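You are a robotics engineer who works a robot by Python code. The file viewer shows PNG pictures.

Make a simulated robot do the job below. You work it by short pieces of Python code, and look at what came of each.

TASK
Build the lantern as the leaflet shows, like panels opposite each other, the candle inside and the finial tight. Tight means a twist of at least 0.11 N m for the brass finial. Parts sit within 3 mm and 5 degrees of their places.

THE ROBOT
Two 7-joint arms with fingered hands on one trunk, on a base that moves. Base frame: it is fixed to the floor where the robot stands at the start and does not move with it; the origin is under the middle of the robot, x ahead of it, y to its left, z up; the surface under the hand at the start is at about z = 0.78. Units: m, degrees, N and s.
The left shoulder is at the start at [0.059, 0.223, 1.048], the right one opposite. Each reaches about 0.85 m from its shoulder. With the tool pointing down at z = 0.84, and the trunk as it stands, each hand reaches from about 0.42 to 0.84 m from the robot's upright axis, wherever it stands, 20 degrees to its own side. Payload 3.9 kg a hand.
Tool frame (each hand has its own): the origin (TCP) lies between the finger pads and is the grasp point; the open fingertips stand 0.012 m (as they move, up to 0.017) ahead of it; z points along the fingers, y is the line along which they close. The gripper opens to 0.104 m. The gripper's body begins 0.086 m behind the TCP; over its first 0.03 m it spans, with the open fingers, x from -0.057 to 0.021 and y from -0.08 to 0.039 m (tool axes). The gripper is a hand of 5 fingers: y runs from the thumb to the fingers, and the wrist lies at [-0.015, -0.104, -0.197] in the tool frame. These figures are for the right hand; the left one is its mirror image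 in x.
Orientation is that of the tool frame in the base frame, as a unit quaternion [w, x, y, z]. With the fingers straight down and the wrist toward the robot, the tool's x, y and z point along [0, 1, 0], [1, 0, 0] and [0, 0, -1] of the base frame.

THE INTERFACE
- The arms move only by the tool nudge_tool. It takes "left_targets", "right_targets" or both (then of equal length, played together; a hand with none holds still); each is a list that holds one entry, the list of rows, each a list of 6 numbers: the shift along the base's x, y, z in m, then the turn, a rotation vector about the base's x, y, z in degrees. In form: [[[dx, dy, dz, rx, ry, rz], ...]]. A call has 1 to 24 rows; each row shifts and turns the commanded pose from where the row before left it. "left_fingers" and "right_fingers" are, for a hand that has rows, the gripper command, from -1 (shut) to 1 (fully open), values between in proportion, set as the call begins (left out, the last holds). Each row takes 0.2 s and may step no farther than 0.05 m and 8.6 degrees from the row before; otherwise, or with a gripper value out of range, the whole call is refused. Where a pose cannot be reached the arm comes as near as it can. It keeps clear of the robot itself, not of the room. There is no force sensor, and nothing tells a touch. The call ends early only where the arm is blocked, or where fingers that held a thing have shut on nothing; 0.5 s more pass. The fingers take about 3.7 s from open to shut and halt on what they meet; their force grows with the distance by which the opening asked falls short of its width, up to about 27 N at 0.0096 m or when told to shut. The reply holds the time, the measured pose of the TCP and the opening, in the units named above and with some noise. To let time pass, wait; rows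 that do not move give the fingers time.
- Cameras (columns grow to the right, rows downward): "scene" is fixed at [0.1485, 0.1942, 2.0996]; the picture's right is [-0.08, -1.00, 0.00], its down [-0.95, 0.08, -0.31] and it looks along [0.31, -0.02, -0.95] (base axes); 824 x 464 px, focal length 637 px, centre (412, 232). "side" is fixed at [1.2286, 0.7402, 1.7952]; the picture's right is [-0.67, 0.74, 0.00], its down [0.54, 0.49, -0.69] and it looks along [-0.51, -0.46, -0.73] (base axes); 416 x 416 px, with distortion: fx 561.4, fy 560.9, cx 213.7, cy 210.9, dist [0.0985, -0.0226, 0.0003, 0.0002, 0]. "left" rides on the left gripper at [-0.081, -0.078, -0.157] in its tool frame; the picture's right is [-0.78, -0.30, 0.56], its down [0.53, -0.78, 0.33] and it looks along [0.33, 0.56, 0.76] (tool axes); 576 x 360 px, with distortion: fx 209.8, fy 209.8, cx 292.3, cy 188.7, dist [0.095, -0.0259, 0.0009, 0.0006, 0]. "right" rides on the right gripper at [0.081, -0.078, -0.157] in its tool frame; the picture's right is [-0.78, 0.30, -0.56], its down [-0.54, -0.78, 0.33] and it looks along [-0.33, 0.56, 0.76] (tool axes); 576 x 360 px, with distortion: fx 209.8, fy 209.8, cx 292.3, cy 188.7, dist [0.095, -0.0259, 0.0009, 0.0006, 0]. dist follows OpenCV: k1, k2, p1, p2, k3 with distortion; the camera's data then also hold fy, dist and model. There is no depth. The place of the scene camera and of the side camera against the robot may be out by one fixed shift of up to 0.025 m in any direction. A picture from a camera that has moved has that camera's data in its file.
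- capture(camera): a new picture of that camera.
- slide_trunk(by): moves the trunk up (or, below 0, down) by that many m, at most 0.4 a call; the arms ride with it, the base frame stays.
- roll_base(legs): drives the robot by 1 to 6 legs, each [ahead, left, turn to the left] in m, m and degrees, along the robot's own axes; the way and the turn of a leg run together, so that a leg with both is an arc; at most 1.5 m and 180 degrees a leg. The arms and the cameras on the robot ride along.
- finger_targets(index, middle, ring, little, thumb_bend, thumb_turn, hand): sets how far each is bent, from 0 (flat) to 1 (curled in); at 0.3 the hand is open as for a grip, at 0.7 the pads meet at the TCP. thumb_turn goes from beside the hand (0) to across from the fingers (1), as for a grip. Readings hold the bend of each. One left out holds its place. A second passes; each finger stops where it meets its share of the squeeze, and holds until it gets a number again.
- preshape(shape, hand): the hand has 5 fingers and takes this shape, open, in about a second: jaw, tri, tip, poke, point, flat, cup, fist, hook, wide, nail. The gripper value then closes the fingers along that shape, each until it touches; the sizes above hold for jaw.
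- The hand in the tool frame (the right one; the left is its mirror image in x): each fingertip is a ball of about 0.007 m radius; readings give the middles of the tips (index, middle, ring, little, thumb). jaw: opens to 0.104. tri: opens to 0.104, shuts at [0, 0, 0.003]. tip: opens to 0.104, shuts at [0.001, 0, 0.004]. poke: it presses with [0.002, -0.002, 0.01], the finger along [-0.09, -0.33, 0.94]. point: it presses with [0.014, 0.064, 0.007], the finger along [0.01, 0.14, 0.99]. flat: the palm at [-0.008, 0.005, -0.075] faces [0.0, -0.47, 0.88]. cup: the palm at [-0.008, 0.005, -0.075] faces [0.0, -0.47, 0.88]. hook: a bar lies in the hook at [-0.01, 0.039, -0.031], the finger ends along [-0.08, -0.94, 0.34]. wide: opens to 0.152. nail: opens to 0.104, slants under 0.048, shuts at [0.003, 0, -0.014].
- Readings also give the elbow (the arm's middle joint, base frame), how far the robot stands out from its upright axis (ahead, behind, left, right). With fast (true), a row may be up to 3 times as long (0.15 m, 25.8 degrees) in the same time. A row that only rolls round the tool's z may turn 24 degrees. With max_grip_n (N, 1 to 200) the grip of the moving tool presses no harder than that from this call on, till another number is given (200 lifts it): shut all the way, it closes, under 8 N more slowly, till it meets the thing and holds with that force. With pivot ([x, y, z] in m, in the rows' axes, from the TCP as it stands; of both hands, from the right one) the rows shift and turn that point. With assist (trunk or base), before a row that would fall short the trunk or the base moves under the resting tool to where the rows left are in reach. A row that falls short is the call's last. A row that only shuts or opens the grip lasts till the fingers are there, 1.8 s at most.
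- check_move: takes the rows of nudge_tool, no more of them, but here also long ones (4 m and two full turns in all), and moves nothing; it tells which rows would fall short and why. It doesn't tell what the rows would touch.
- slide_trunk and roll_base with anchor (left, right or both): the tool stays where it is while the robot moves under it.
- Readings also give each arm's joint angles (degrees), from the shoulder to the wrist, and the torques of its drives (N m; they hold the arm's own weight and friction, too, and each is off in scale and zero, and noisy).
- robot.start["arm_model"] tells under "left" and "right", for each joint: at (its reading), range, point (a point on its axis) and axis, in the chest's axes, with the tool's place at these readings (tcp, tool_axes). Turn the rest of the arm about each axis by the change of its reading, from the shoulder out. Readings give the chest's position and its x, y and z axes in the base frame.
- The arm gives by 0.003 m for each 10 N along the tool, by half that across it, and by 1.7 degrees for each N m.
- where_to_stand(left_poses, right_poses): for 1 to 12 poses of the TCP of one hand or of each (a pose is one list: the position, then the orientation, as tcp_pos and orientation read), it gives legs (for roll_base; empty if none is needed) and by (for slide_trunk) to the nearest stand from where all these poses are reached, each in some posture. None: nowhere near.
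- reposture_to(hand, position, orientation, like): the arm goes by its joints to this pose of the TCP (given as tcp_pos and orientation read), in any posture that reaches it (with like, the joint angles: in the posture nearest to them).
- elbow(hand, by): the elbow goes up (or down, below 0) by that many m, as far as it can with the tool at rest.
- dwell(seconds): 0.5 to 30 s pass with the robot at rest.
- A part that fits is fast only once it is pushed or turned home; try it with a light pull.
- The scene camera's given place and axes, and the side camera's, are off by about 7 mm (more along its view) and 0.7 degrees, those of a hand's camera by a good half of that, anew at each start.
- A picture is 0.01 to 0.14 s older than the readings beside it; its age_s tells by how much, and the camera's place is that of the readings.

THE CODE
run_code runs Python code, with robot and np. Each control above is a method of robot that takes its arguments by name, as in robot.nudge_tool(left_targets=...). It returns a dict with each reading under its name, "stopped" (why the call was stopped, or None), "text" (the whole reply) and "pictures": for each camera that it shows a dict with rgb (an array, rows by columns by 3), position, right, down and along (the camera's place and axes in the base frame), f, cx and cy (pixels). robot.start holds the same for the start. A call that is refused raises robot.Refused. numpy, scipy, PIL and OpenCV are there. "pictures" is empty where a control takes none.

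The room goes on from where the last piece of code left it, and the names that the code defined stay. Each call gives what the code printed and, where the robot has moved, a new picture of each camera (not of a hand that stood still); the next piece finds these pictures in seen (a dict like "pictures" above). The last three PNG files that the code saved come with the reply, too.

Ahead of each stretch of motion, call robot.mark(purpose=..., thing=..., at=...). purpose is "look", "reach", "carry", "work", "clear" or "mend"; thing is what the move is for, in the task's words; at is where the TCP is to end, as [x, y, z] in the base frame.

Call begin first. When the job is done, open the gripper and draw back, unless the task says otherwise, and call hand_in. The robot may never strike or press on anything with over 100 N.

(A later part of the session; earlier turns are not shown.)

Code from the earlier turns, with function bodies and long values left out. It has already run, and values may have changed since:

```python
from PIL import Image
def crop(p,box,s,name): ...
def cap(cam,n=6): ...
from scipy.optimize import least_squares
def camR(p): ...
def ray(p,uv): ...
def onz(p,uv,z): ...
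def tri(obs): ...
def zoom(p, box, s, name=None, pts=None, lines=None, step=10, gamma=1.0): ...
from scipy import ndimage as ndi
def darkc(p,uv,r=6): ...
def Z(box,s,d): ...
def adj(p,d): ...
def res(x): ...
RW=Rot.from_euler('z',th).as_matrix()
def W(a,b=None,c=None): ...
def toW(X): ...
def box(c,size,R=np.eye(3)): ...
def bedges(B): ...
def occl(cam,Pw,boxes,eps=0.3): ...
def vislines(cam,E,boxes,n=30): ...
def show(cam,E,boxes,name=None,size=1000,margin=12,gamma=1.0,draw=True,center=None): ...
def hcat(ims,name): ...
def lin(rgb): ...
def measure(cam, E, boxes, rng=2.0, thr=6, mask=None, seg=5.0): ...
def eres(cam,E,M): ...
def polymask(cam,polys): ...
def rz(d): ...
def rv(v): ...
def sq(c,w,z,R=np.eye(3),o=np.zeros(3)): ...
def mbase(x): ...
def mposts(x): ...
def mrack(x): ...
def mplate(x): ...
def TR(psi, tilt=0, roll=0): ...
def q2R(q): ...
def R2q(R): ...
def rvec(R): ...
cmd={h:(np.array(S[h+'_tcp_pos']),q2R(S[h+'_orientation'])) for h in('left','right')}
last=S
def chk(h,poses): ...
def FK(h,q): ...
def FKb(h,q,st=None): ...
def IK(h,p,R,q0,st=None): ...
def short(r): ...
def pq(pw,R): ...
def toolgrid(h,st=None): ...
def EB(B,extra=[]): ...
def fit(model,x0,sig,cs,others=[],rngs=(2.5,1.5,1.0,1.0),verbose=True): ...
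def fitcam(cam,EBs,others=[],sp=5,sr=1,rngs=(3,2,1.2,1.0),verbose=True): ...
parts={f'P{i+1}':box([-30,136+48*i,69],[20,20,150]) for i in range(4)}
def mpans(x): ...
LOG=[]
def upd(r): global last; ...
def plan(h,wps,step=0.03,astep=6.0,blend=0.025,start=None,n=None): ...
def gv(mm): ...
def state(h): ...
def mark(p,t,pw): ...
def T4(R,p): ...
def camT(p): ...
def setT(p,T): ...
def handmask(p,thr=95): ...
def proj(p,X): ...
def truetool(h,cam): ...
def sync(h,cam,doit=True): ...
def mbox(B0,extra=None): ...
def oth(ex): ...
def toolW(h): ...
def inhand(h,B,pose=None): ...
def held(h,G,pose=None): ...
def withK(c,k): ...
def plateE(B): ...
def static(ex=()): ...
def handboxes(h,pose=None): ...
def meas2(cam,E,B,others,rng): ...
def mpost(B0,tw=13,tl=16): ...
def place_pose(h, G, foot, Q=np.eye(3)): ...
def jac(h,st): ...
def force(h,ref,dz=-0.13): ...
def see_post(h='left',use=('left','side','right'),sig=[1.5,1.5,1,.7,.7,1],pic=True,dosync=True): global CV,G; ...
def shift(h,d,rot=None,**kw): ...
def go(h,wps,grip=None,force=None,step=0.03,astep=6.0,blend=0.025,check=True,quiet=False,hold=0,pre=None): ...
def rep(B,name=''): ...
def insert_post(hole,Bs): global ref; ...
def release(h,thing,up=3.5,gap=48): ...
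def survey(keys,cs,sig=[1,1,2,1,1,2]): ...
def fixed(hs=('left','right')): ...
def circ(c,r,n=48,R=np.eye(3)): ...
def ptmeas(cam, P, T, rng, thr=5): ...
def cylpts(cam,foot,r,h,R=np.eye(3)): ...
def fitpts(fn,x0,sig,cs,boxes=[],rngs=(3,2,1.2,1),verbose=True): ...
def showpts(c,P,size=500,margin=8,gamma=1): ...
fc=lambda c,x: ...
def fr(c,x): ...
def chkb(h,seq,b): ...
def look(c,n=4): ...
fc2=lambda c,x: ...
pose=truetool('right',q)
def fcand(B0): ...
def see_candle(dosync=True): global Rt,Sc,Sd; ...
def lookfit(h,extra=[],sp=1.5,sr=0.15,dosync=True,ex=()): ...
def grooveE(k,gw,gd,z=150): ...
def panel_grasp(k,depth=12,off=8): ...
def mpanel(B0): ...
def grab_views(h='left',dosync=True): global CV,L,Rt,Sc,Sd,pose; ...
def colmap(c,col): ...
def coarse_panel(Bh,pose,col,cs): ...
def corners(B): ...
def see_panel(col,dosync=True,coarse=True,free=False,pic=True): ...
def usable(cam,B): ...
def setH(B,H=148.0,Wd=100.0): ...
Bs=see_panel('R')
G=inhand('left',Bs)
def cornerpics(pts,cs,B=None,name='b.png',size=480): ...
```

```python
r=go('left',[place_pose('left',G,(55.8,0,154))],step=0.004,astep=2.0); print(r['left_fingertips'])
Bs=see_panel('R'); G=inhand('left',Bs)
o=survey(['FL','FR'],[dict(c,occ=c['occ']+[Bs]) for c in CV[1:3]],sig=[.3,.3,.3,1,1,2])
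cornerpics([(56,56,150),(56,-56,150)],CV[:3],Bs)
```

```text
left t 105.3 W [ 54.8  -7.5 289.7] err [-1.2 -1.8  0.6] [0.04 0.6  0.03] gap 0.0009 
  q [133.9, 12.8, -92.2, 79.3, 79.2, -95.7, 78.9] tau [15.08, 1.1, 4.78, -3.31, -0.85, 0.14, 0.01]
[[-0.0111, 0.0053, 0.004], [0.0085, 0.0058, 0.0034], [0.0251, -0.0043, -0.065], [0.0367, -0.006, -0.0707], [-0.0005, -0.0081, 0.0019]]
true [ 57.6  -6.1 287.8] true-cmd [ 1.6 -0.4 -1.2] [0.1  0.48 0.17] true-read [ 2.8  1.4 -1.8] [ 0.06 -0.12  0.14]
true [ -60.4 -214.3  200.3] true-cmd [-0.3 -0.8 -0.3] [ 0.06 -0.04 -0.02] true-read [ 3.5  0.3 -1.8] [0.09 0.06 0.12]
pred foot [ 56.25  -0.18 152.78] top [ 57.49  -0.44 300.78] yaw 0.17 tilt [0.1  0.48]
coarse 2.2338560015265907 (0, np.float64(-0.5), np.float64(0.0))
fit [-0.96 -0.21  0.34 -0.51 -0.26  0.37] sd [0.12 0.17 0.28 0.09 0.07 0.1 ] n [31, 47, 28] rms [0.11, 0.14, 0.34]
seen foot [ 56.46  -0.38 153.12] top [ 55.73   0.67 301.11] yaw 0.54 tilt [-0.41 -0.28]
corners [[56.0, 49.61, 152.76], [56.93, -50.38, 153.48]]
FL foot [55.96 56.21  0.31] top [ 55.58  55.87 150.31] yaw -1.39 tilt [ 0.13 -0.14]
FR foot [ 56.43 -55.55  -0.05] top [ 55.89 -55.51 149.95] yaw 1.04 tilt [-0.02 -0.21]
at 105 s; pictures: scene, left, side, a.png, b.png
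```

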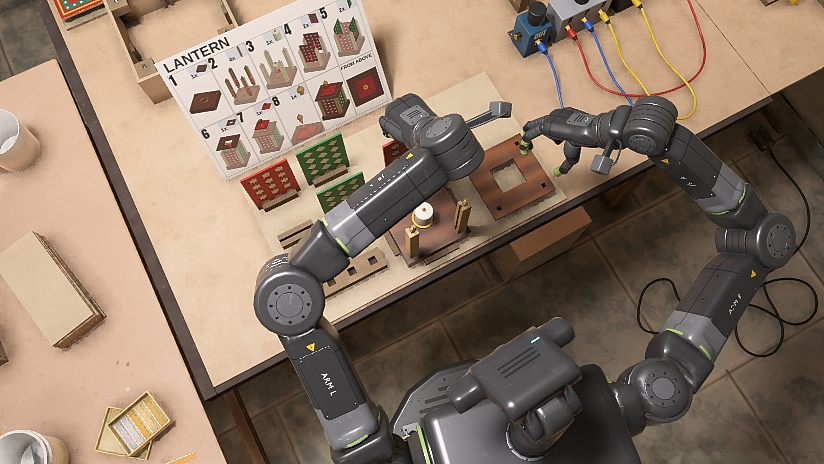

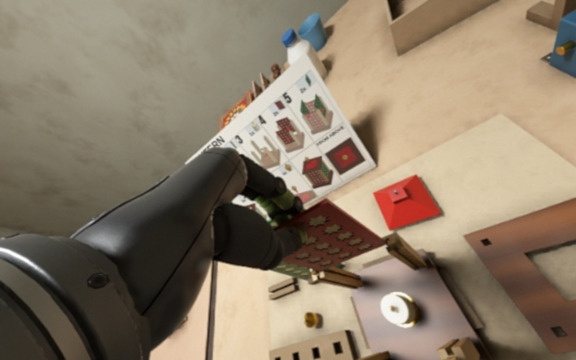

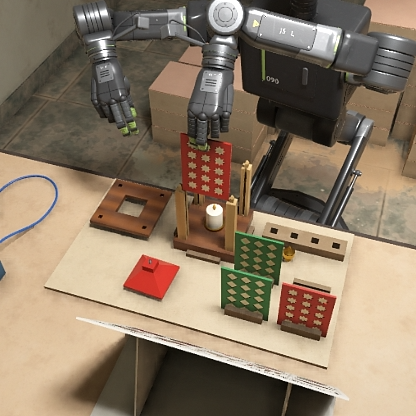

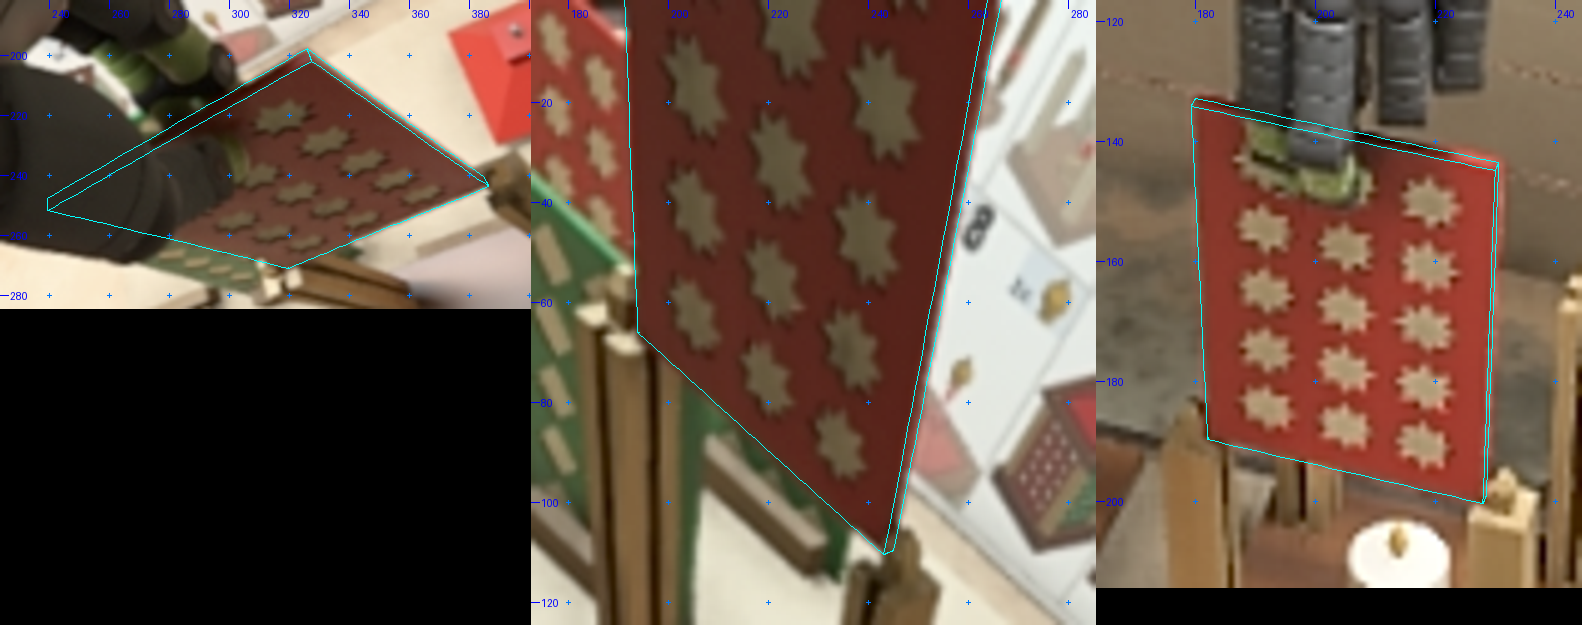

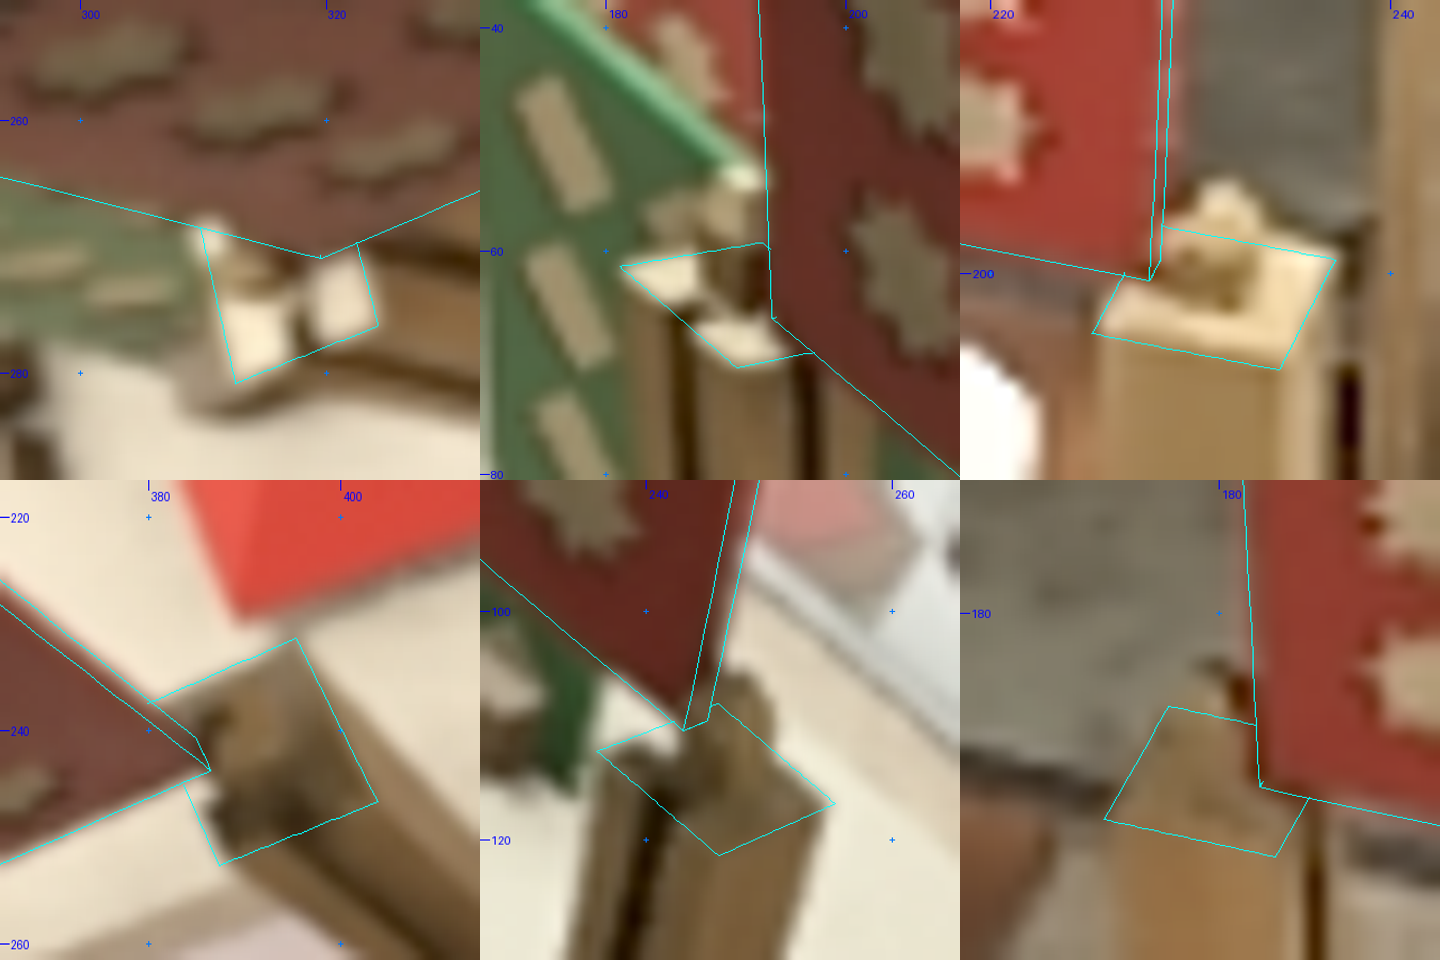

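```python
ref=dict(last)
p=toW(cmd['left'][0]); R1=RW@rz(-0.35)@RW.T@cmd['left'][1]
r=go('left',[(p+[-0.7,0.55,-1.5],R1),(p+[-0.7,0.55,-8],R1)],step=0.003,blend=0.001); print(r['left_fingertips']); force('left',ref)
Bs=see_panel('R',dosync=False)
o=survey(['FL','FR'],[dict(c,occ=c['occ']+[Bs]) for c in CV[1:3]],sig=[.3,.3,.3,1,1,2])
cornerpics([(56,56,150),(56,-56,150)],CV[:3],Bs)
```

```text
left t 106.4 W [ 55.5  -6.  284.7] err [-1.4 -0.5  4.8] [-0.1  -0.19 -0.21] gap 0.0008 
  q [133.3, 13.4, -92.2, 80.4, 78.7, -95.3, 79.1] tau [11.3, 0.32, 3.6, -2.13, 0.02, 0.46, -0.03]
[[-0.0111, 0.0053, 0.004], [0.0085, 0.0058, 0.0034], [0.0251, -0.0043, -0.065], [0.0367, -0.006, -0.0707], [0.0001, -0.0075, 0.0031]]
  F on hand (W) [0.1 1.1 6.4] dtau [-3.78 -0.78 -1.18  1.18  0.87  0.32 -0.04]
true [ 57.2  -4.2 283.2] true-cmd [0.3 1.4 3.4] [-0.13 -0.17 -0.12] true-read [ 1.7  1.9 -1.5] [-0.03  0.02  0.09]
true [ -60.7 -213.7  200.5] true-cmd [-0.6 -0.2 -0.1] [ 0.01 -0.07 -0.  ] true-read [ 3.5  0.5 -1.9] [0.19 0.03 0.13]
pred foot [ 56.49   1.29 148.46] top [ 55.33   2.67 296.45] yaw 0.07 tilt [-0.53 -0.45]
coarse 2.3490924722364666 (-2.4, np.float64(-0.5), np.float64(1.5))
fit [ 0.9   0.59  0.22  0.17 -0.39 -0.55] sd [0.12 0.17 0.27 0.09 0.07 0.1 ] n [33, 47, 28] rms [0.11, 0.13, 0.33]
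seen foot [ 58.47  -3.79 148.57] top [ 55.01   3.34 296.36] yaw 1.03 tilt [-2.76 -1.34]
corners [[57.63, 46.14, 146.14], [59.32, -53.73, 151.0]]
FL foot [56.22 56.14  0.36] top [ 55.33  55.97 150.36] yaw -1.09 tilt [ 0.06 -0.34]
FR foot [ 59.8  -53.19  -0.04] top [ 57.51 -59.07 149.82] yaw 4.33 tilt [ 2.24 -0.88]
at 106 s; pictures: scene, left, side, a.png, b.png
```

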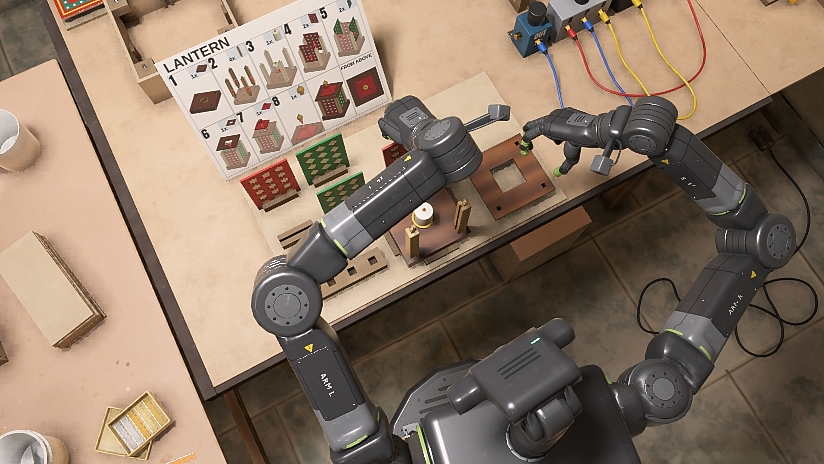

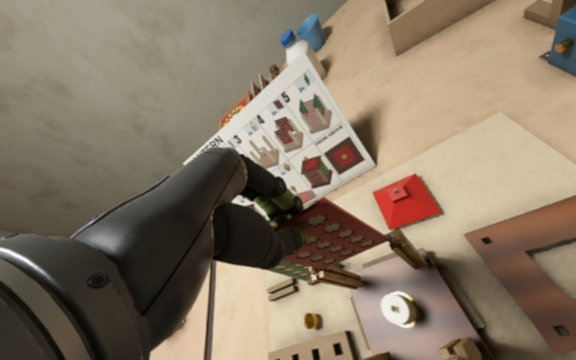

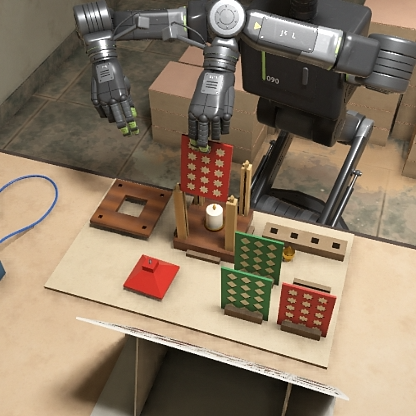

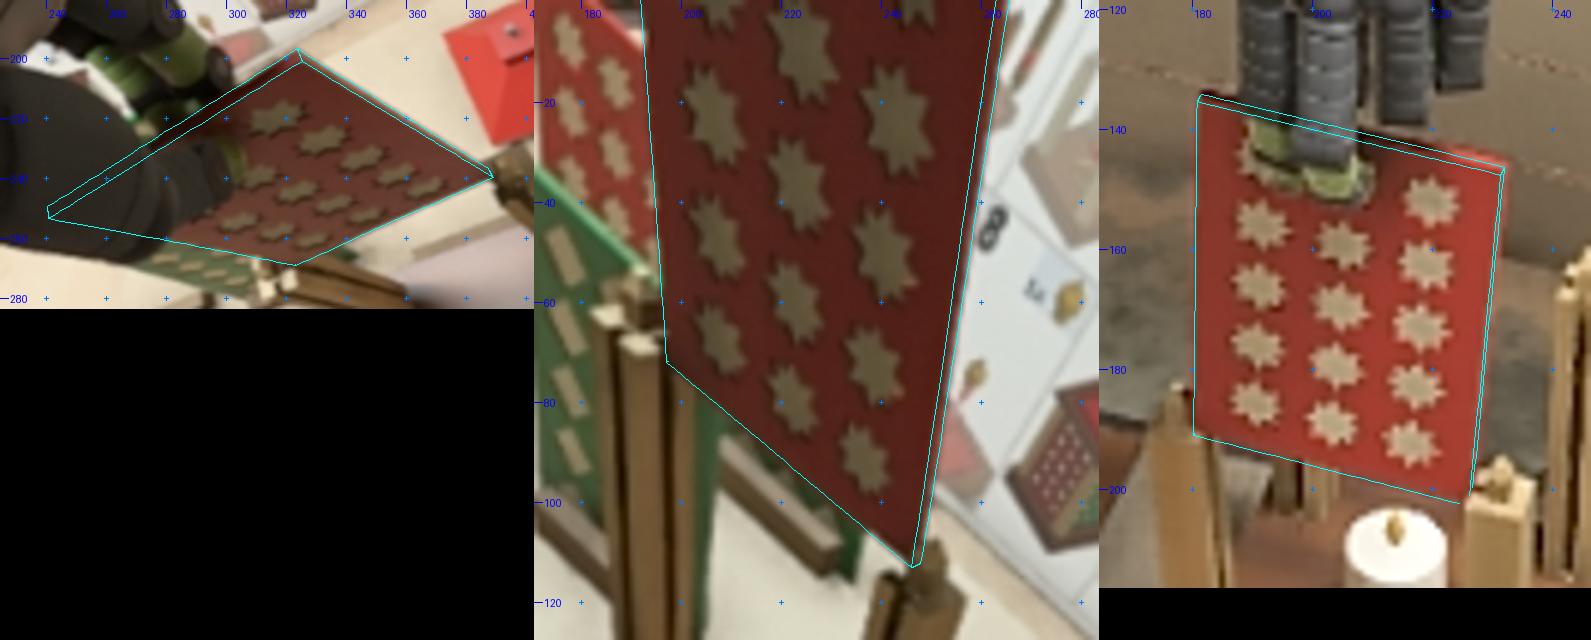

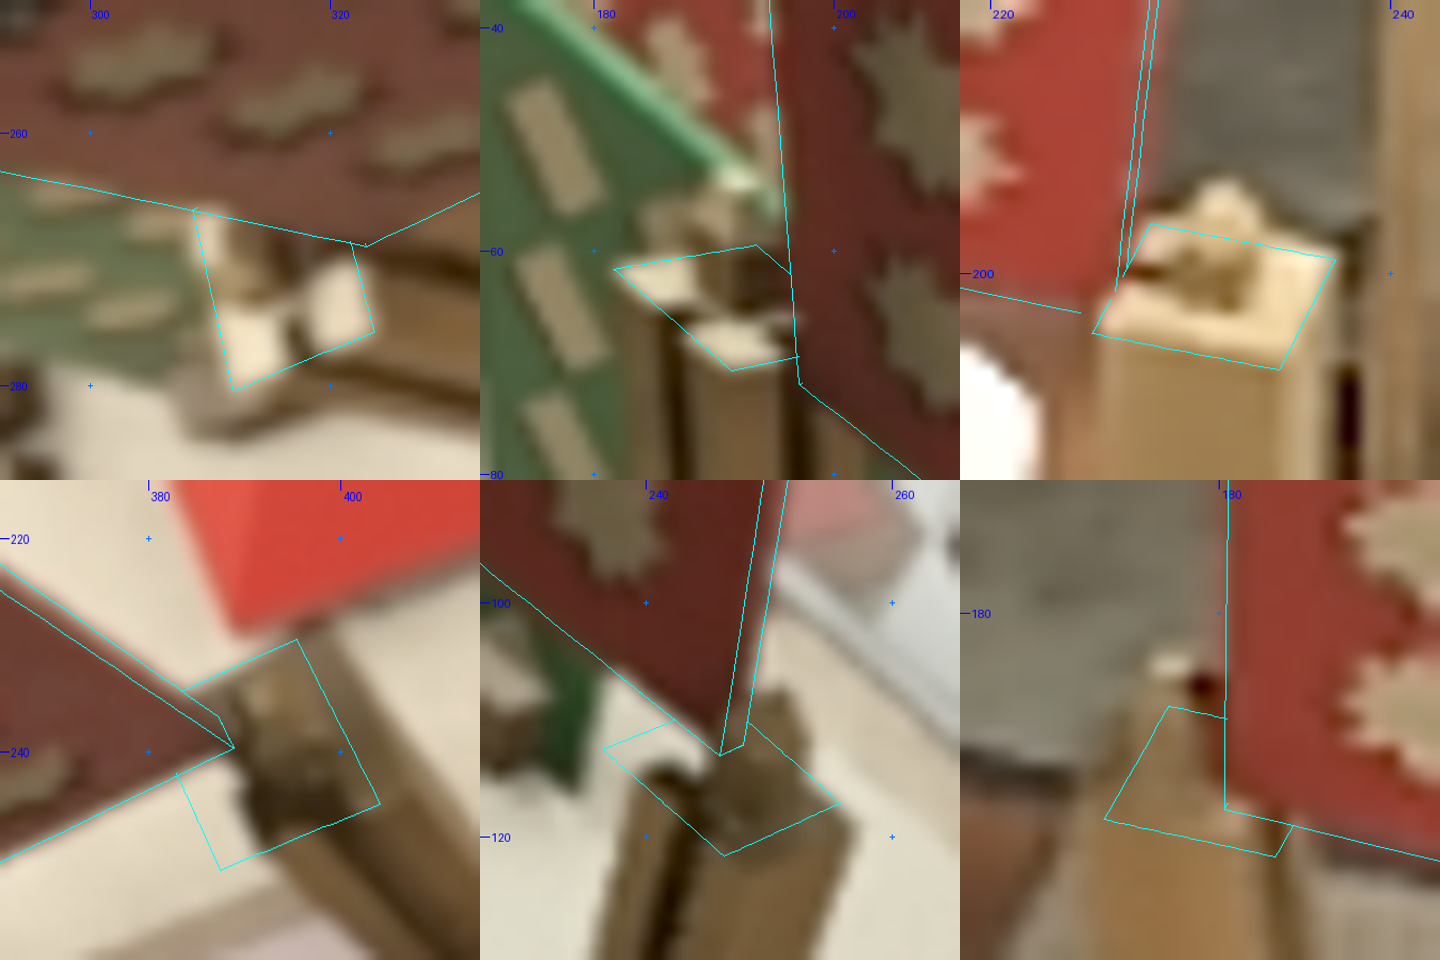

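```python
mark('mend','red panel',(56,-6,289))
r=shift('left',(-0.5,0,9.5),step=0.005); print(r['left_fingertips'])
Bs=see_panel('R'); G=inhand('left',Bs)
o=survey(['FL','FR'],[dict(c,occ=c['occ']+[Bs]) for c in CV[1:3]],sig=[.3,.3,.3,1,1,2])
cornerpics([(56,56,150),(56,-56,150)],CV[:3],Bs)
```

```text
left t 107.7 W [ 56.   -6.4 291. ] err [-0.4 -0.8  1.6] [ 0.05  0.2  -0.14] gap 0.0008 
  q [133.8, 13.2, -91.8, 79.5, 79.1, -95.8, 78.2] tau [14.96, 1.97, 5.07, -3.13, -0.81, 0.18, 0.01]
[[-0.009, 0.0049, 0.0038], [0.0085, 0.0058, 0.0034], [0.0251, -0.0043, -0.065], [0.0367, -0.006, -0.0707], [-0.0018, -0.0081, 0.0031]]
true [ 57.1  -4.6 289.8] true-cmd [0.7 1.  0.5] [ 0.06  0.01 -0.19] true-read [ 1.1  1.8 -1.2] [ 0.01 -0.18 -0.05]
true [ -60.4 -214.2  200.5] true-cmd [-0.3 -0.7 -0. ] [ 0.04 -0.05 -0.01] true-read [ 3.4  0.3 -1.8] [0.23 0.04 0.12]
pred foot [ 56.02   1.28 155.11] top [ 55.33   2.18 303.11] yaw -0.0 tilt [-0.35 -0.27]
coarse 2.302368113287243 (0, np.float64(-0.5), np.float64(1.5))
fit [ 0.58 -0.42 -0.34 -0.18 -0.22  0.24] sd [0.13 0.17 0.23 0.09 0.09 0.12] n [31, 47, 28] rms [0.17, 0.13, 0.39]
seen foot [ 57.6    0.83 154.77] top [ 55.05   2.18 302.74] yaw 1.75 tilt [-0.52 -0.99]
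corners [[56.08, 50.8, 154.28], [59.12, -49.15, 155.25]]
FL foot [55.99 56.17  0.27] top [ 55.65  55.9  150.27] yaw -1.33 tilt [ 0.11 -0.13]
FR foot [ 56.66 -55.22  -0.06] top [ 55.53 -56.01 149.94] yaw 1.18 tilt [ 0.3  -0.43]
at 108 s; pictures: scene, left, side, a.png, b.png
```

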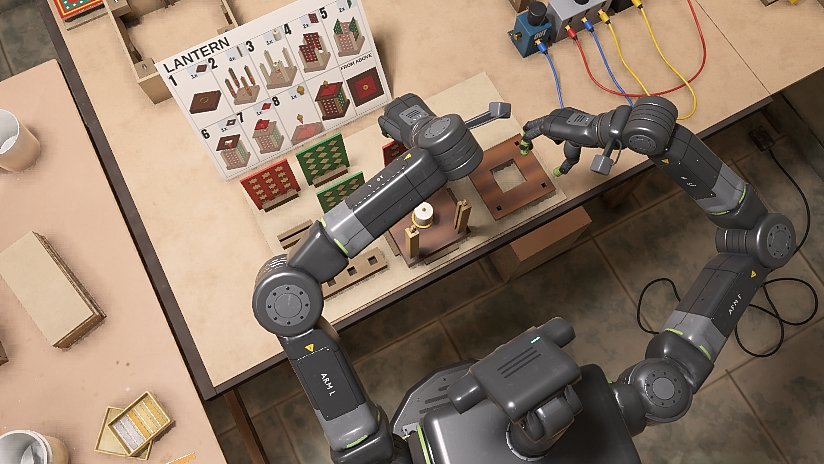

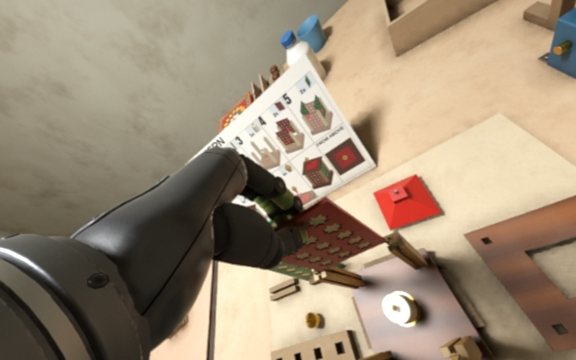

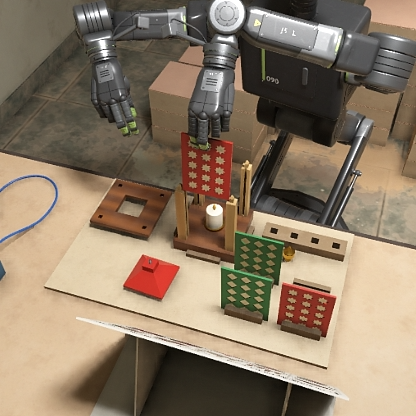

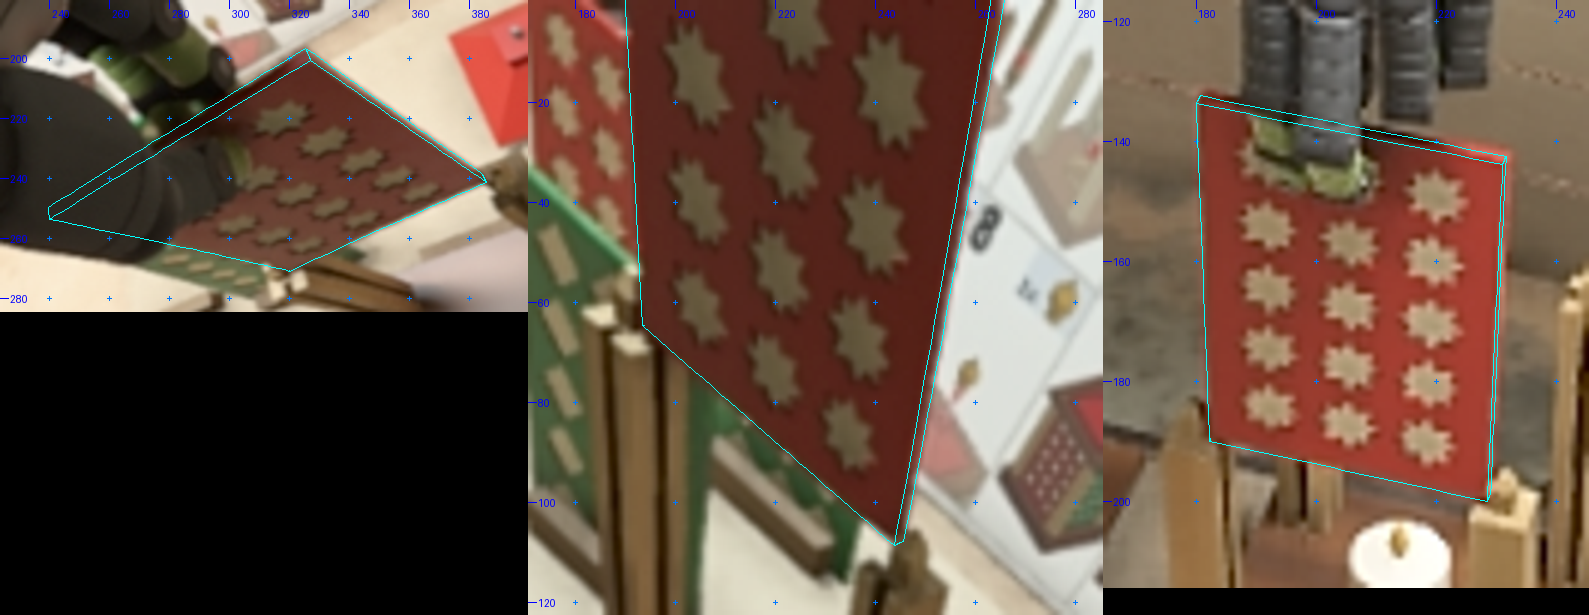

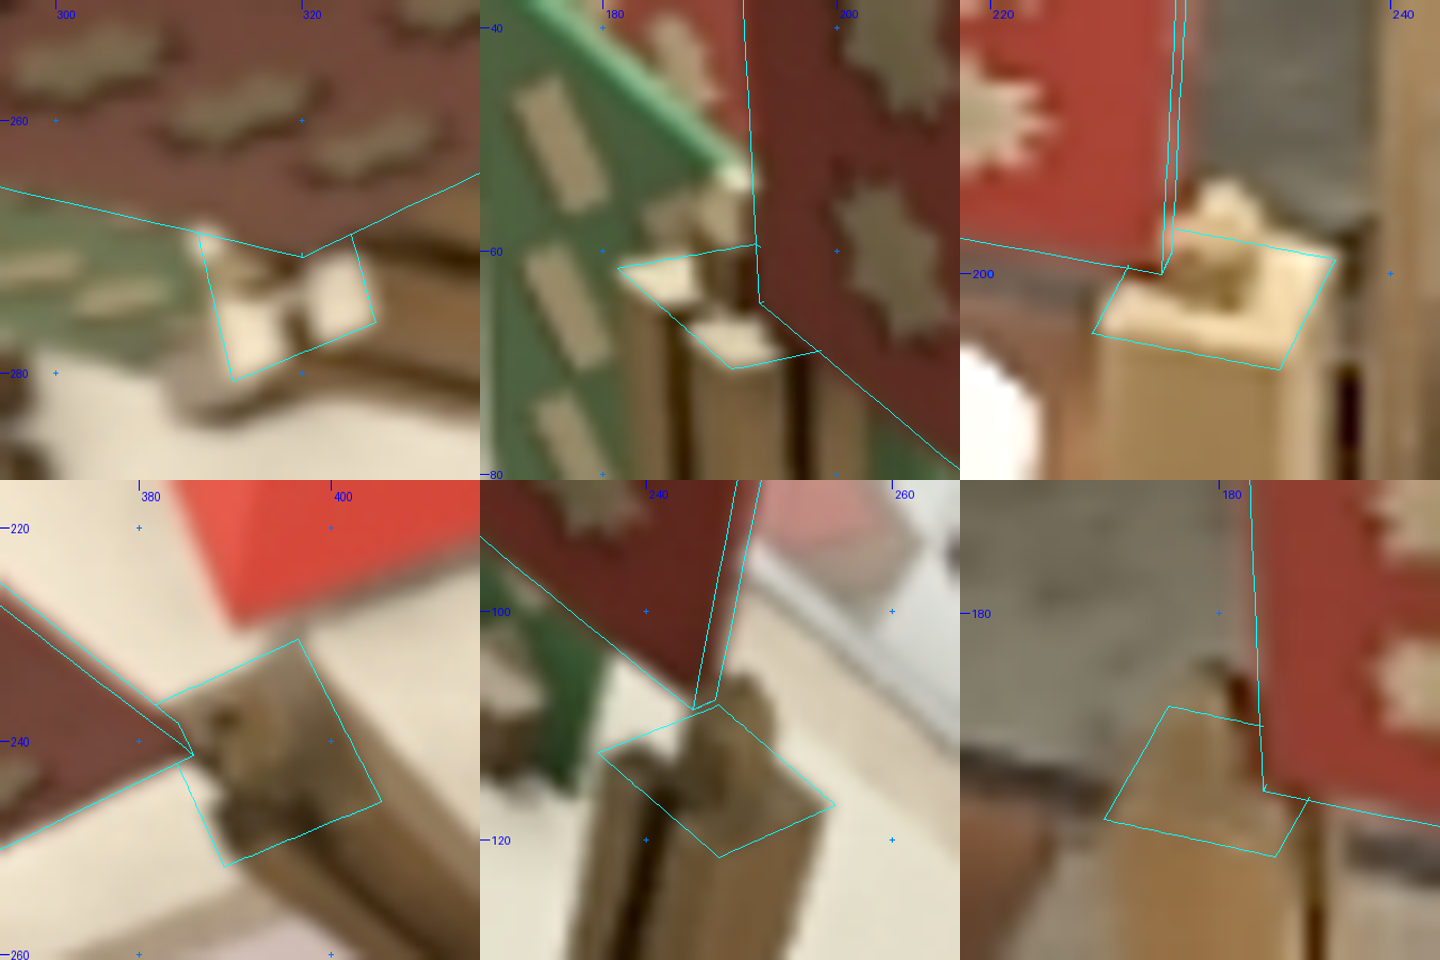

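```python
PAT=[27.0,26.0,22.0]
def starpts(B,side,pat=None):
    pat=PAT if pat is None else pat; c,h,R=B
    return np.array([c+R@np.array([side*2.3,j*pat[0],-h[2]+pat[2]+i*pat[1]]) for i in range(5) for j in(-1,0,1)])
def starmeas(cam,B,pat=None):
    c,h,R=B; side=np.sign(((toW(cam['position'])-c)@R)[0]); P=starpts(B,side,pat); out=[]
    Y=(cam['rgb'].astype(float)@[0.3,0.59,0.11]); H,Wd=Y.shape; g=np.linspace(-12,12,25); uu,vv=np.meshgrid(g,g); rr=np.hypot(uu,vv); ok=rr<=12.2
    for i,p in enumerate(P):
        q=p.copy(); good=True
        for it in range(4):
            Q=q+uu[ok][:,None]*R[:,1]+vv[ok][:,None]*R[:,2]; uv=proj(cam,W(Q))
            if uv.min()<1 or uv[:,0].max()>Wd-2 or uv[:,1].max()>H-2: good=False;break
            if it==0:
                if not occl(cam,Q[::7],oth([])+cam.get('occ',[])).all(): good=False;break
                if cam.get('mask') is not None and cam['mask'][uv[:,1].round().astype(int),uv[:,0].round().astype(int)].any(): good=False;break
            y=ndi.map_coordinates(Y,[uv[:,1],uv[:,0]],order=1); lo=np.percentile(y,25); hi=np.percentile(y,90)
            if hi-lo<12: good=False;break
            w=np.clip((y-lo)/(hi-lo)*2-0.5,0,1); q=(Q*w[:,None]).sum(0)/w.sum()
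        if good and np.linalg.norm(q-p)<7: out.append((i,proj(cam,W(q))[0]))
    return side,out
def fit_panel(B0,cs,freepat=False,we=(1,1,0.4,0.4),verbose=True):
    m=mpanel(B0); x=np.zeros(9); x[6:]=PAT; x0=x.copy(); sg=np.array([3,3,3,3,3,3]+([3]*3 if freepat else [1e-3]*3))
    for rng in(2,1.2,1):
        E,B=m(x[:6]); Ms=[meas2(c,E,B,oth([]),rng) for c in cs]; Ss=[starmeas(c,B[0],x[6:]) for c in cs]
        def parts_(x):
            E,B=m(x[:6]); E=np.array(E); r1=[eres(c,E,M) for c,M in zip(cs,Ms)]
            r2=[(proj(c,W(starpts(B[0],sd,x[6:])))[[i for i,_ in o]]-np.array([u for _,u in o])).ravel() if o else np.zeros(0) for c,(sd,o) in zip(cs,Ss)]
            return r1,r2
        def f(x):
            r1,r2=parts_(x); return np.concatenate([r*(0.4 if 'fy' not in c or c['f']>300 else 1)/0.25 for r,c in zip(r1,cs)]+[r/0.15 for r in r2]+[(x-x0)/sg])
        x=least_squares(f,x,loss='cauchy',f_scale=2).x
    r1,r2=parts_(x); B=m(x[:6])[1][0]
    if verbose: print('pat',x[6:].round(2),'edge',[round(float(np.sqrt(np.mean(r**2))),2) if len(r) else None for r in r1],'star',[(len(r)//2,r.reshape(-1,2).mean(0).round(2).tolist(),round(float(np.sqrt(np.mean(r**2))),2)) if len(r) else None for r in r2]); rep(B,'seen'); print('corners',np.round(corners(B),2).tolist())
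    return B,x[6:]
B1,pat=fit_panel(Bs,CV[:3],True); PAT=list(pat)
B1,pat=fit_panel(B1,CV[:3],True); PAT=list(pat)
for sel in([0,1],[0,2],[1,2]): fit_panel(B1,[CV[i] for i in sel])
```

```text
pat [28.62 27.37 21.34] edge [0.17, 0.16, 0.41] star [(9, [-0.08, 0.85], 0.68), (8, [-0.61, -0.95], 0.92), (10, [-0.33, 0.28], 0.39)]
seen foot [ 57.7    0.5  154.51] top [ 55.15   2.3  302.47] yaw 1.77 tilt [-0.7  -0.99]
corners [[56.17, 50.47, 153.87], [59.23, -49.48, 155.14]]
pat [28.61 27.37 21.32] edge [0.17, 0.16, 0.41] star [(9, [-0.07, 0.85], 0.68), (8, [-0.61, -0.94], 0.92), (10, [-0.33, 0.28], 0.4)]
seen foot [ 57.7   0.5 154.5] top [ 55.15   2.3  302.47] yaw 1.77 tilt [-0.7  -0.99]
corners [[56.17, 50.47, 153.87], [59.23, -49.47, 155.14]]
pat [28.61 27.37 21.32] edge [0.19, 0.29] star [(9, [-0.09, 0.61], 0.52), (9, [-0.45, 0.04], 0.46)]
seen foot [ 58.56   1.1  152.68] top [ 56.26   2.92 300.65] yaw 1.89 tilt [-0.71 -0.89]
corners [[56.92, 51.07, 152.04], [60.19, -48.87, 153.32]]
pat [28.61 27.37 21.32] edge [0.13, 0.33] star [(9, [-0.29, 0.75], 0.65), (10, [-0.37, 0.05], 0.35)]
seen foot [ 57.7    0.54 155.16] top [ 55.21   2.09 303.13] yaw 1.29 tilt [-0.6  -0.97]
corners [[56.59, 50.52, 154.62], [58.82, -49.45, 155.7]]
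pat [28.61 27.37 21.32] edge [0.17, 0.33] star [(8, [-0.69, -0.79], 0.89), (10, [-0.41, 0.07], 0.38)]
seen foot [ 57.06  -0.06 154.6 ] top [ 55.03   2.36 302.57] yaw 1.83 tilt [-0.94 -0.78]
corners [[55.47, 49.91, 153.77], [58.64, -50.03, 155.44]]
at 108 s; pictures: none, as the robot has not moved
```

```python
def starpts(B,side,pat=None):
    pat=PAT if pat is None else pat; c,h,R=B
    return np.array([c+R@np.array([side*pat[3],j*pat[0],-h[2]+pat[2]+i*pat[1]]) for i in range(5) for j in(-1,0,1)])
PAT=[28.6,27.4,20.5,1.0]
def fit_panel(B0,cs,freepat=False,verbose=True,ws=0.2):
    m=mpanel(B0); x=np.zeros(10); x[6:]=PAT; x0=x.copy(); sg=np.array([3,3,3,3,3,3]+([3]*4 if freepat else [1e-3]*4))
    for rng in(2,1.2,1):
        E,B=m(x[:6]); Ms=[meas2(c,E,B,oth([]),rng) for c in cs]; Ss=[starmeas(c,B[0],x[6:]) for c in cs]
        def parts_(x):
            E,B=m(x[:6]); E=np.array(E); r1=[eres(c,E,M) for c,M in zip(cs,Ms)]
            r2=[(proj(c,W(starpts(B[0],sd,x[6:])))[[i for i,_ in o]]-np.array([u for _,u in o])).ravel() if o else np.zeros(0) for c,(sd,o) in zip(cs,Ss)]
            return r1,r2
        def f(x):
            r1,r2=parts_(x); return np.concatenate([r*(0.4 if c['f']>300 else 1)/0.25 for r,c in zip(r1,cs)]+[r/ws for r in r2]+[(x-x0)/sg])
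        x=least_squares(f,x,loss='cauchy',f_scale=2).x
    r1,r2=parts_(x); B=m(x[:6])[1][0]
    if verbose: print('pat',x[6:].round(2),'edge',[round(float(np.sqrt(np.mean(r**2))),2) if len(r) else None for r in r1],'star',[(len(r)//2,r.reshape(-1,2).mean(0).round(2).tolist(),round(float(np.sqrt(np.mean(r**2))),2)) if len(r) else None for r in r2]); rep(B,'seen'); print('corners',np.round(corners(B),2).tolist())
    return B,x[6:]
B1,pat=fit_panel(Bs,CV[:3],True); PAT=list(pat)
B1,pat=fit_panel(B1,CV[:3],True); PAT=list(pat)
for sel in([0,1],[0,2],[1,2]): fit_panel(B1,[CV[i] for i in sel])
```

```text
pat [27.98 27.04 19.68  0.53] edge [0.2, 0.14, 0.37] star [(9, [-0.06, 0.03], 0.21), (9, [0.11, -0.05], 0.14), (11, [-0.09, 0.13], 0.16)]
seen foot [ 57.38   0.56 155.06] top [ 54.7    2.08 303.02] yaw 1.74 tilt [-0.59 -1.04]
corners [[55.87, 50.53, 154.51], [58.9, -49.42, 155.6]]
pat [27.98 27.04 19.68  0.53] edge [0.2, 0.14, 0.37] star [(9, [-0.06, 0.03], 0.21), (9, [0.11, -0.05], 0.14), (11, [-0.09, 0.13], 0.16)]
seen foot [ 57.38   0.56 155.06] top [ 54.7    2.08 303.03] yaw 1.74 tilt [-0.59 -1.04]
corners [[55.87, 50.53, 154.52], [58.89, -49.42, 155.6]]
pat [27.98 27.04 19.68  0.53] edge [0.18, 0.12] star [(9, [-0.12, -0.01], 0.23), (9, [0.11, 0.05], 0.15)]
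seen foot [ 57.53   0.75 154.83] top [ 54.88   2.15 302.79] yaw 1.79 tilt [-0.54 -1.03]
corners [[55.98, 50.72, 154.32], [59.09, -49.23, 155.33]]
pat [27.98 27.04 19.68  0.53] edge [0.15, 0.35] star [(9, [-0.12, -0.06], 0.22), (10, [-0.11, 0.02], 0.13)]
seen foot [ 57.47   0.47 155.37] top [ 54.64   2.03 303.33] yaw 1.45 tilt [-0.6 -1.1]
corners [[56.21, 50.46, 154.82], [58.72, -49.51, 155.92]]
pat [27.98 27.04 19.68  0.53] edge [0.13, 0.37] star [(9, [0.06, -0.02], 0.11), (11, [-0.1, 0.06], 0.14)]
seen foot [ 56.96   0.34 155.09] top [ 54.98   2.22 303.07] yaw 1.8 tilt [-0.73 -0.77]
corners [[55.4, 50.31, 154.44], [58.53, -49.63, 155.75]]
at 108 s; pictures: none, as the robot has not moved
```

```python
PAT=[28.0,27.0,19.8,0.5]
def see_panel(col,dosync=True,coarse=True,pic=True):
    Bh=grab_views('left',dosync); rep(Bh,'pred')
    if coarse: Bh=coarse_panel(Bh,pose,col,CV[:3])
    m=mpanel(Bh); x=fit(m,[0]*6,[3,3,1.5,2,2,2],CV[:3],oth([]),rngs=(2.5,2),verbose=False)
    B,_=fit_panel(m(x)[1][0],CV[:3])
    if pic: hcat([show(c,bedges(B),[B]+oth([]),size=550,margin=15,gamma=0.8) for c in CV[:3]],'a.png')
    return B
def foot(B): return B[0]-B[2][:,2]*B[1][2]
def yawof(B): return np.degrees(np.arctan2(B[2][1,0],B[2][0,0]))
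def trim(h,B,tgt,yaw=None,rot=None,**kw):
    # move the held box's foot to tgt, turning about the foot
    Q=np.eye(3) if yaw is None else rz(yaw-yawof(B))
    if rot is not None: Q=rv(rot)@Q
    p,R=toolW(h); return go(h,[(np.array(tgt,float)+Q@(p-foot(B)),RW@Q@R)],**kw)
Bs=B1; G=inhand('left',Bs)
mark('carry','red panel',(56,-6,137))
r=trim('left',Bs,(55.7,0,152.3),0,step=0.003,astep=1.2); print(r['left_fingertips'])
Bs=see_panel('R'); G=inhand('left',Bs)
```

```text
left t 108.7 W [ 54.4  -7.1 287.1] err [-0.9 -1.9  0. ] [-0.61  0.   -0.05] gap 0.001 
  q [133.4, 14.3, -91.3, 81.3, 78.8, -94.6, 77.9] tau [14.89, 0.8, 5.23, -2.99, -0.78, 0.14, 0.04]
[[-0.0078, 0.0064, 0.0042], [0.0085, 0.0058, 0.0034], [0.0251, -0.0043, -0.065], [0.0367, -0.006, -0.0707], [-0.0018, -0.0081, 0.0031]]
true [ 55.6  -4.9 286.8] true-cmd [ 0.3  0.3 -0.3] [-0.54 -0.11 -0.04] true-read [ 1.2  2.2 -0.3] [ 0.08 -0.12  0.01]
true [ -60.3 -214.1  200.3] true-cmd [-0.2 -0.6 -0.2] [ 0.07 -0.04 -0.01] true-read [ 3.4  0.1 -1.8] [0.09 0.06 0.13]
pred foot [ 56.22  -0.96 151.94] top [ 53.3    2.03 299.88] yaw -0.03 tilt [-1.16 -1.13]
coarse 2.433538293754043 (1.2, np.float64(-0.5), np.float64(3.0))
pat [28.  27.  19.8  0.5] edge [0.26, 0.21, 0.31] star [(9, [-0.28, 0.02], 0.27), (10, [0.12, 0.0], 0.12), (10, [-0.12, 0.06], 0.14)]
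seen foot [ 56.78   1.6  152.11] top [ 53.1    2.12 300.07] yaw 2.75 tilt [-0.2  -1.43]
corners [[54.39, 51.54, 151.88], [59.18, -48.34, 152.35]]
at 109 s; pictures: scene, side, a.png
```

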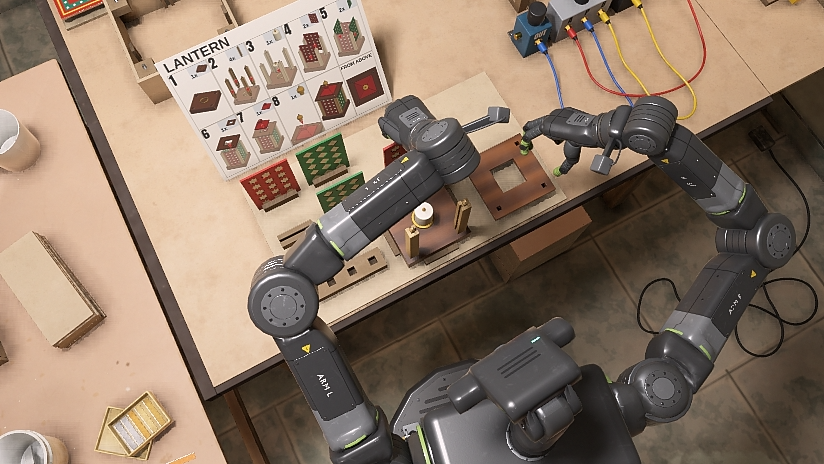

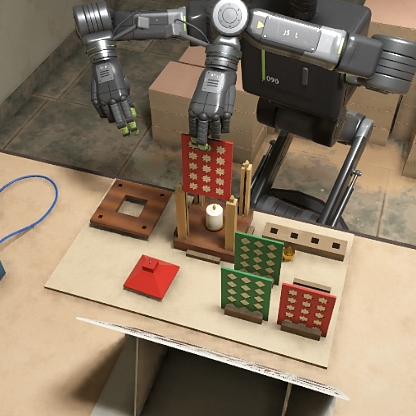

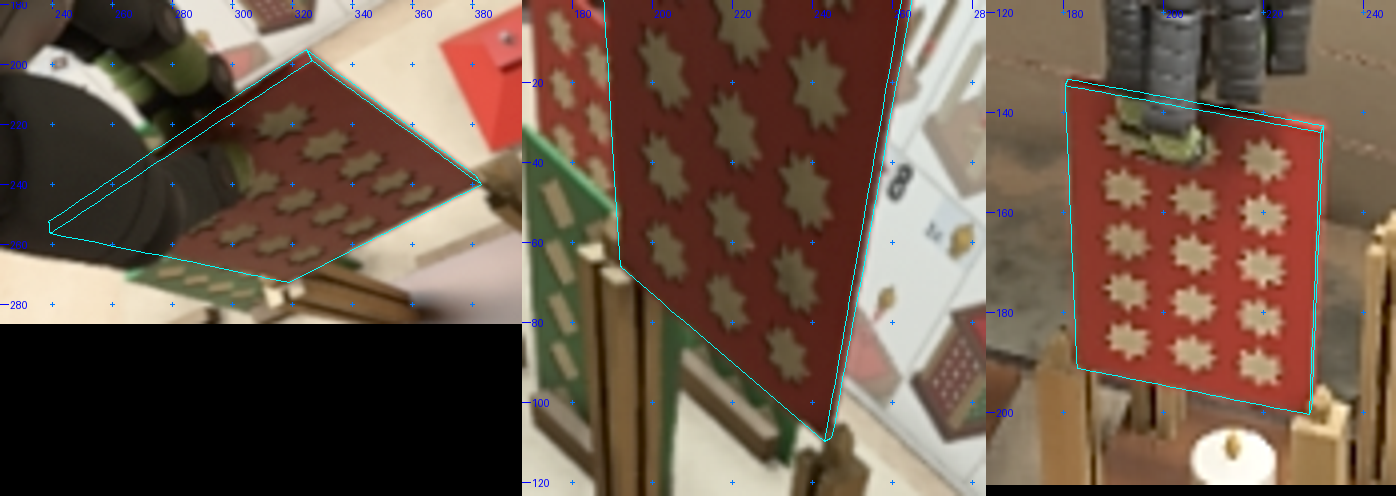

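```python
print(G)
r=trim('left',Bs,(55.7,0,151.8),0,rot=(0,0.8,0),step=0.003,astep=1.5); print(r['left_fingertips'])
Bs=see_panel('R'); G=inhand('left',Bs)
o=survey(['FL','FR'],[dict(c,occ=c['occ']+[Bs]) for c in CV[1:3]],sig=[.3,.3,.3,1,1,2])
```

```text
(array([ 6.3463, -6.3077, 60.3787]), array([ 2., 50., 74.]), array([[ 0.014 ,  0.9998,  0.0109],
       [ 0.9972, -0.0148,  0.073 ],
       [ 0.0731,  0.0099, -0.9973]]))
left t 110.0 W [ 54.5  -8.8 288. ] err [-1.6 -2.4  1.5] [ 0.17  0.22 -0.02] gap 0.001 
  q [132.9, 14.5, -90.5, 80.7, 79.4, -93.7, 75.0] tau [15.22, 0.98, 5.26, -3.15, -0.74, 0.27, 0.0]
[[-0.0078, 0.0064, 0.0042], [0.0085, 0.0058, 0.0034], [0.0251, -0.0043, -0.065], [0.0367, -0.006, -0.0707], [-0.0018, -0.0081, 0.0031]]
true [ 54.8  -7.1 287.4] true-cmd [-1.2 -0.7  0.9] [0.23 0.02 0.16] true-read [ 0.3  1.6 -0.6] [ 0.06 -0.2   0.18]
true [ -60.3 -214.3  200.3] true-cmd [-0.2 -0.8 -0.2] [ 0.07 -0.03  0.01] true-read [ 3.5  0.3 -1.9] [0.1  0.06 0.15]
pred foot [ 54.39  -0.2  152.74] top [ 52.86  -0.11 300.74] yaw 0.16 tilt [-0.04 -0.59]
coarse 2.3187927485577884 (0, np.float64(-0.5), np.float64(0.0))
pat [28.  27.  19.8  0.5] edge [0.2, 0.27, 0.33] star [(9, [-0.1, -0.14], 0.21), (10, [-0.01, 0.0], 0.17), (10, [-0.11, 0.09], 0.14)]
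seen foot [ 54.84  -0.02 152.04] top [ 53.18  -0.29 300.03] yaw 0.05 tilt [ 0.1  -0.64]
corners [[54.8, 49.98, 152.13], [54.89, -50.02, 151.95]]
FL foot [55.98 56.16  0.28] top [ 55.62  55.91 150.28] yaw -1.31 tilt [ 0.09 -0.14]
FR foot [ 56.53 -55.19   0.04] top [ 55.84 -55.5  150.04] yaw 1.2 tilt [ 0.12 -0.26]
at 110 s; pictures: scene, side, a.png
```

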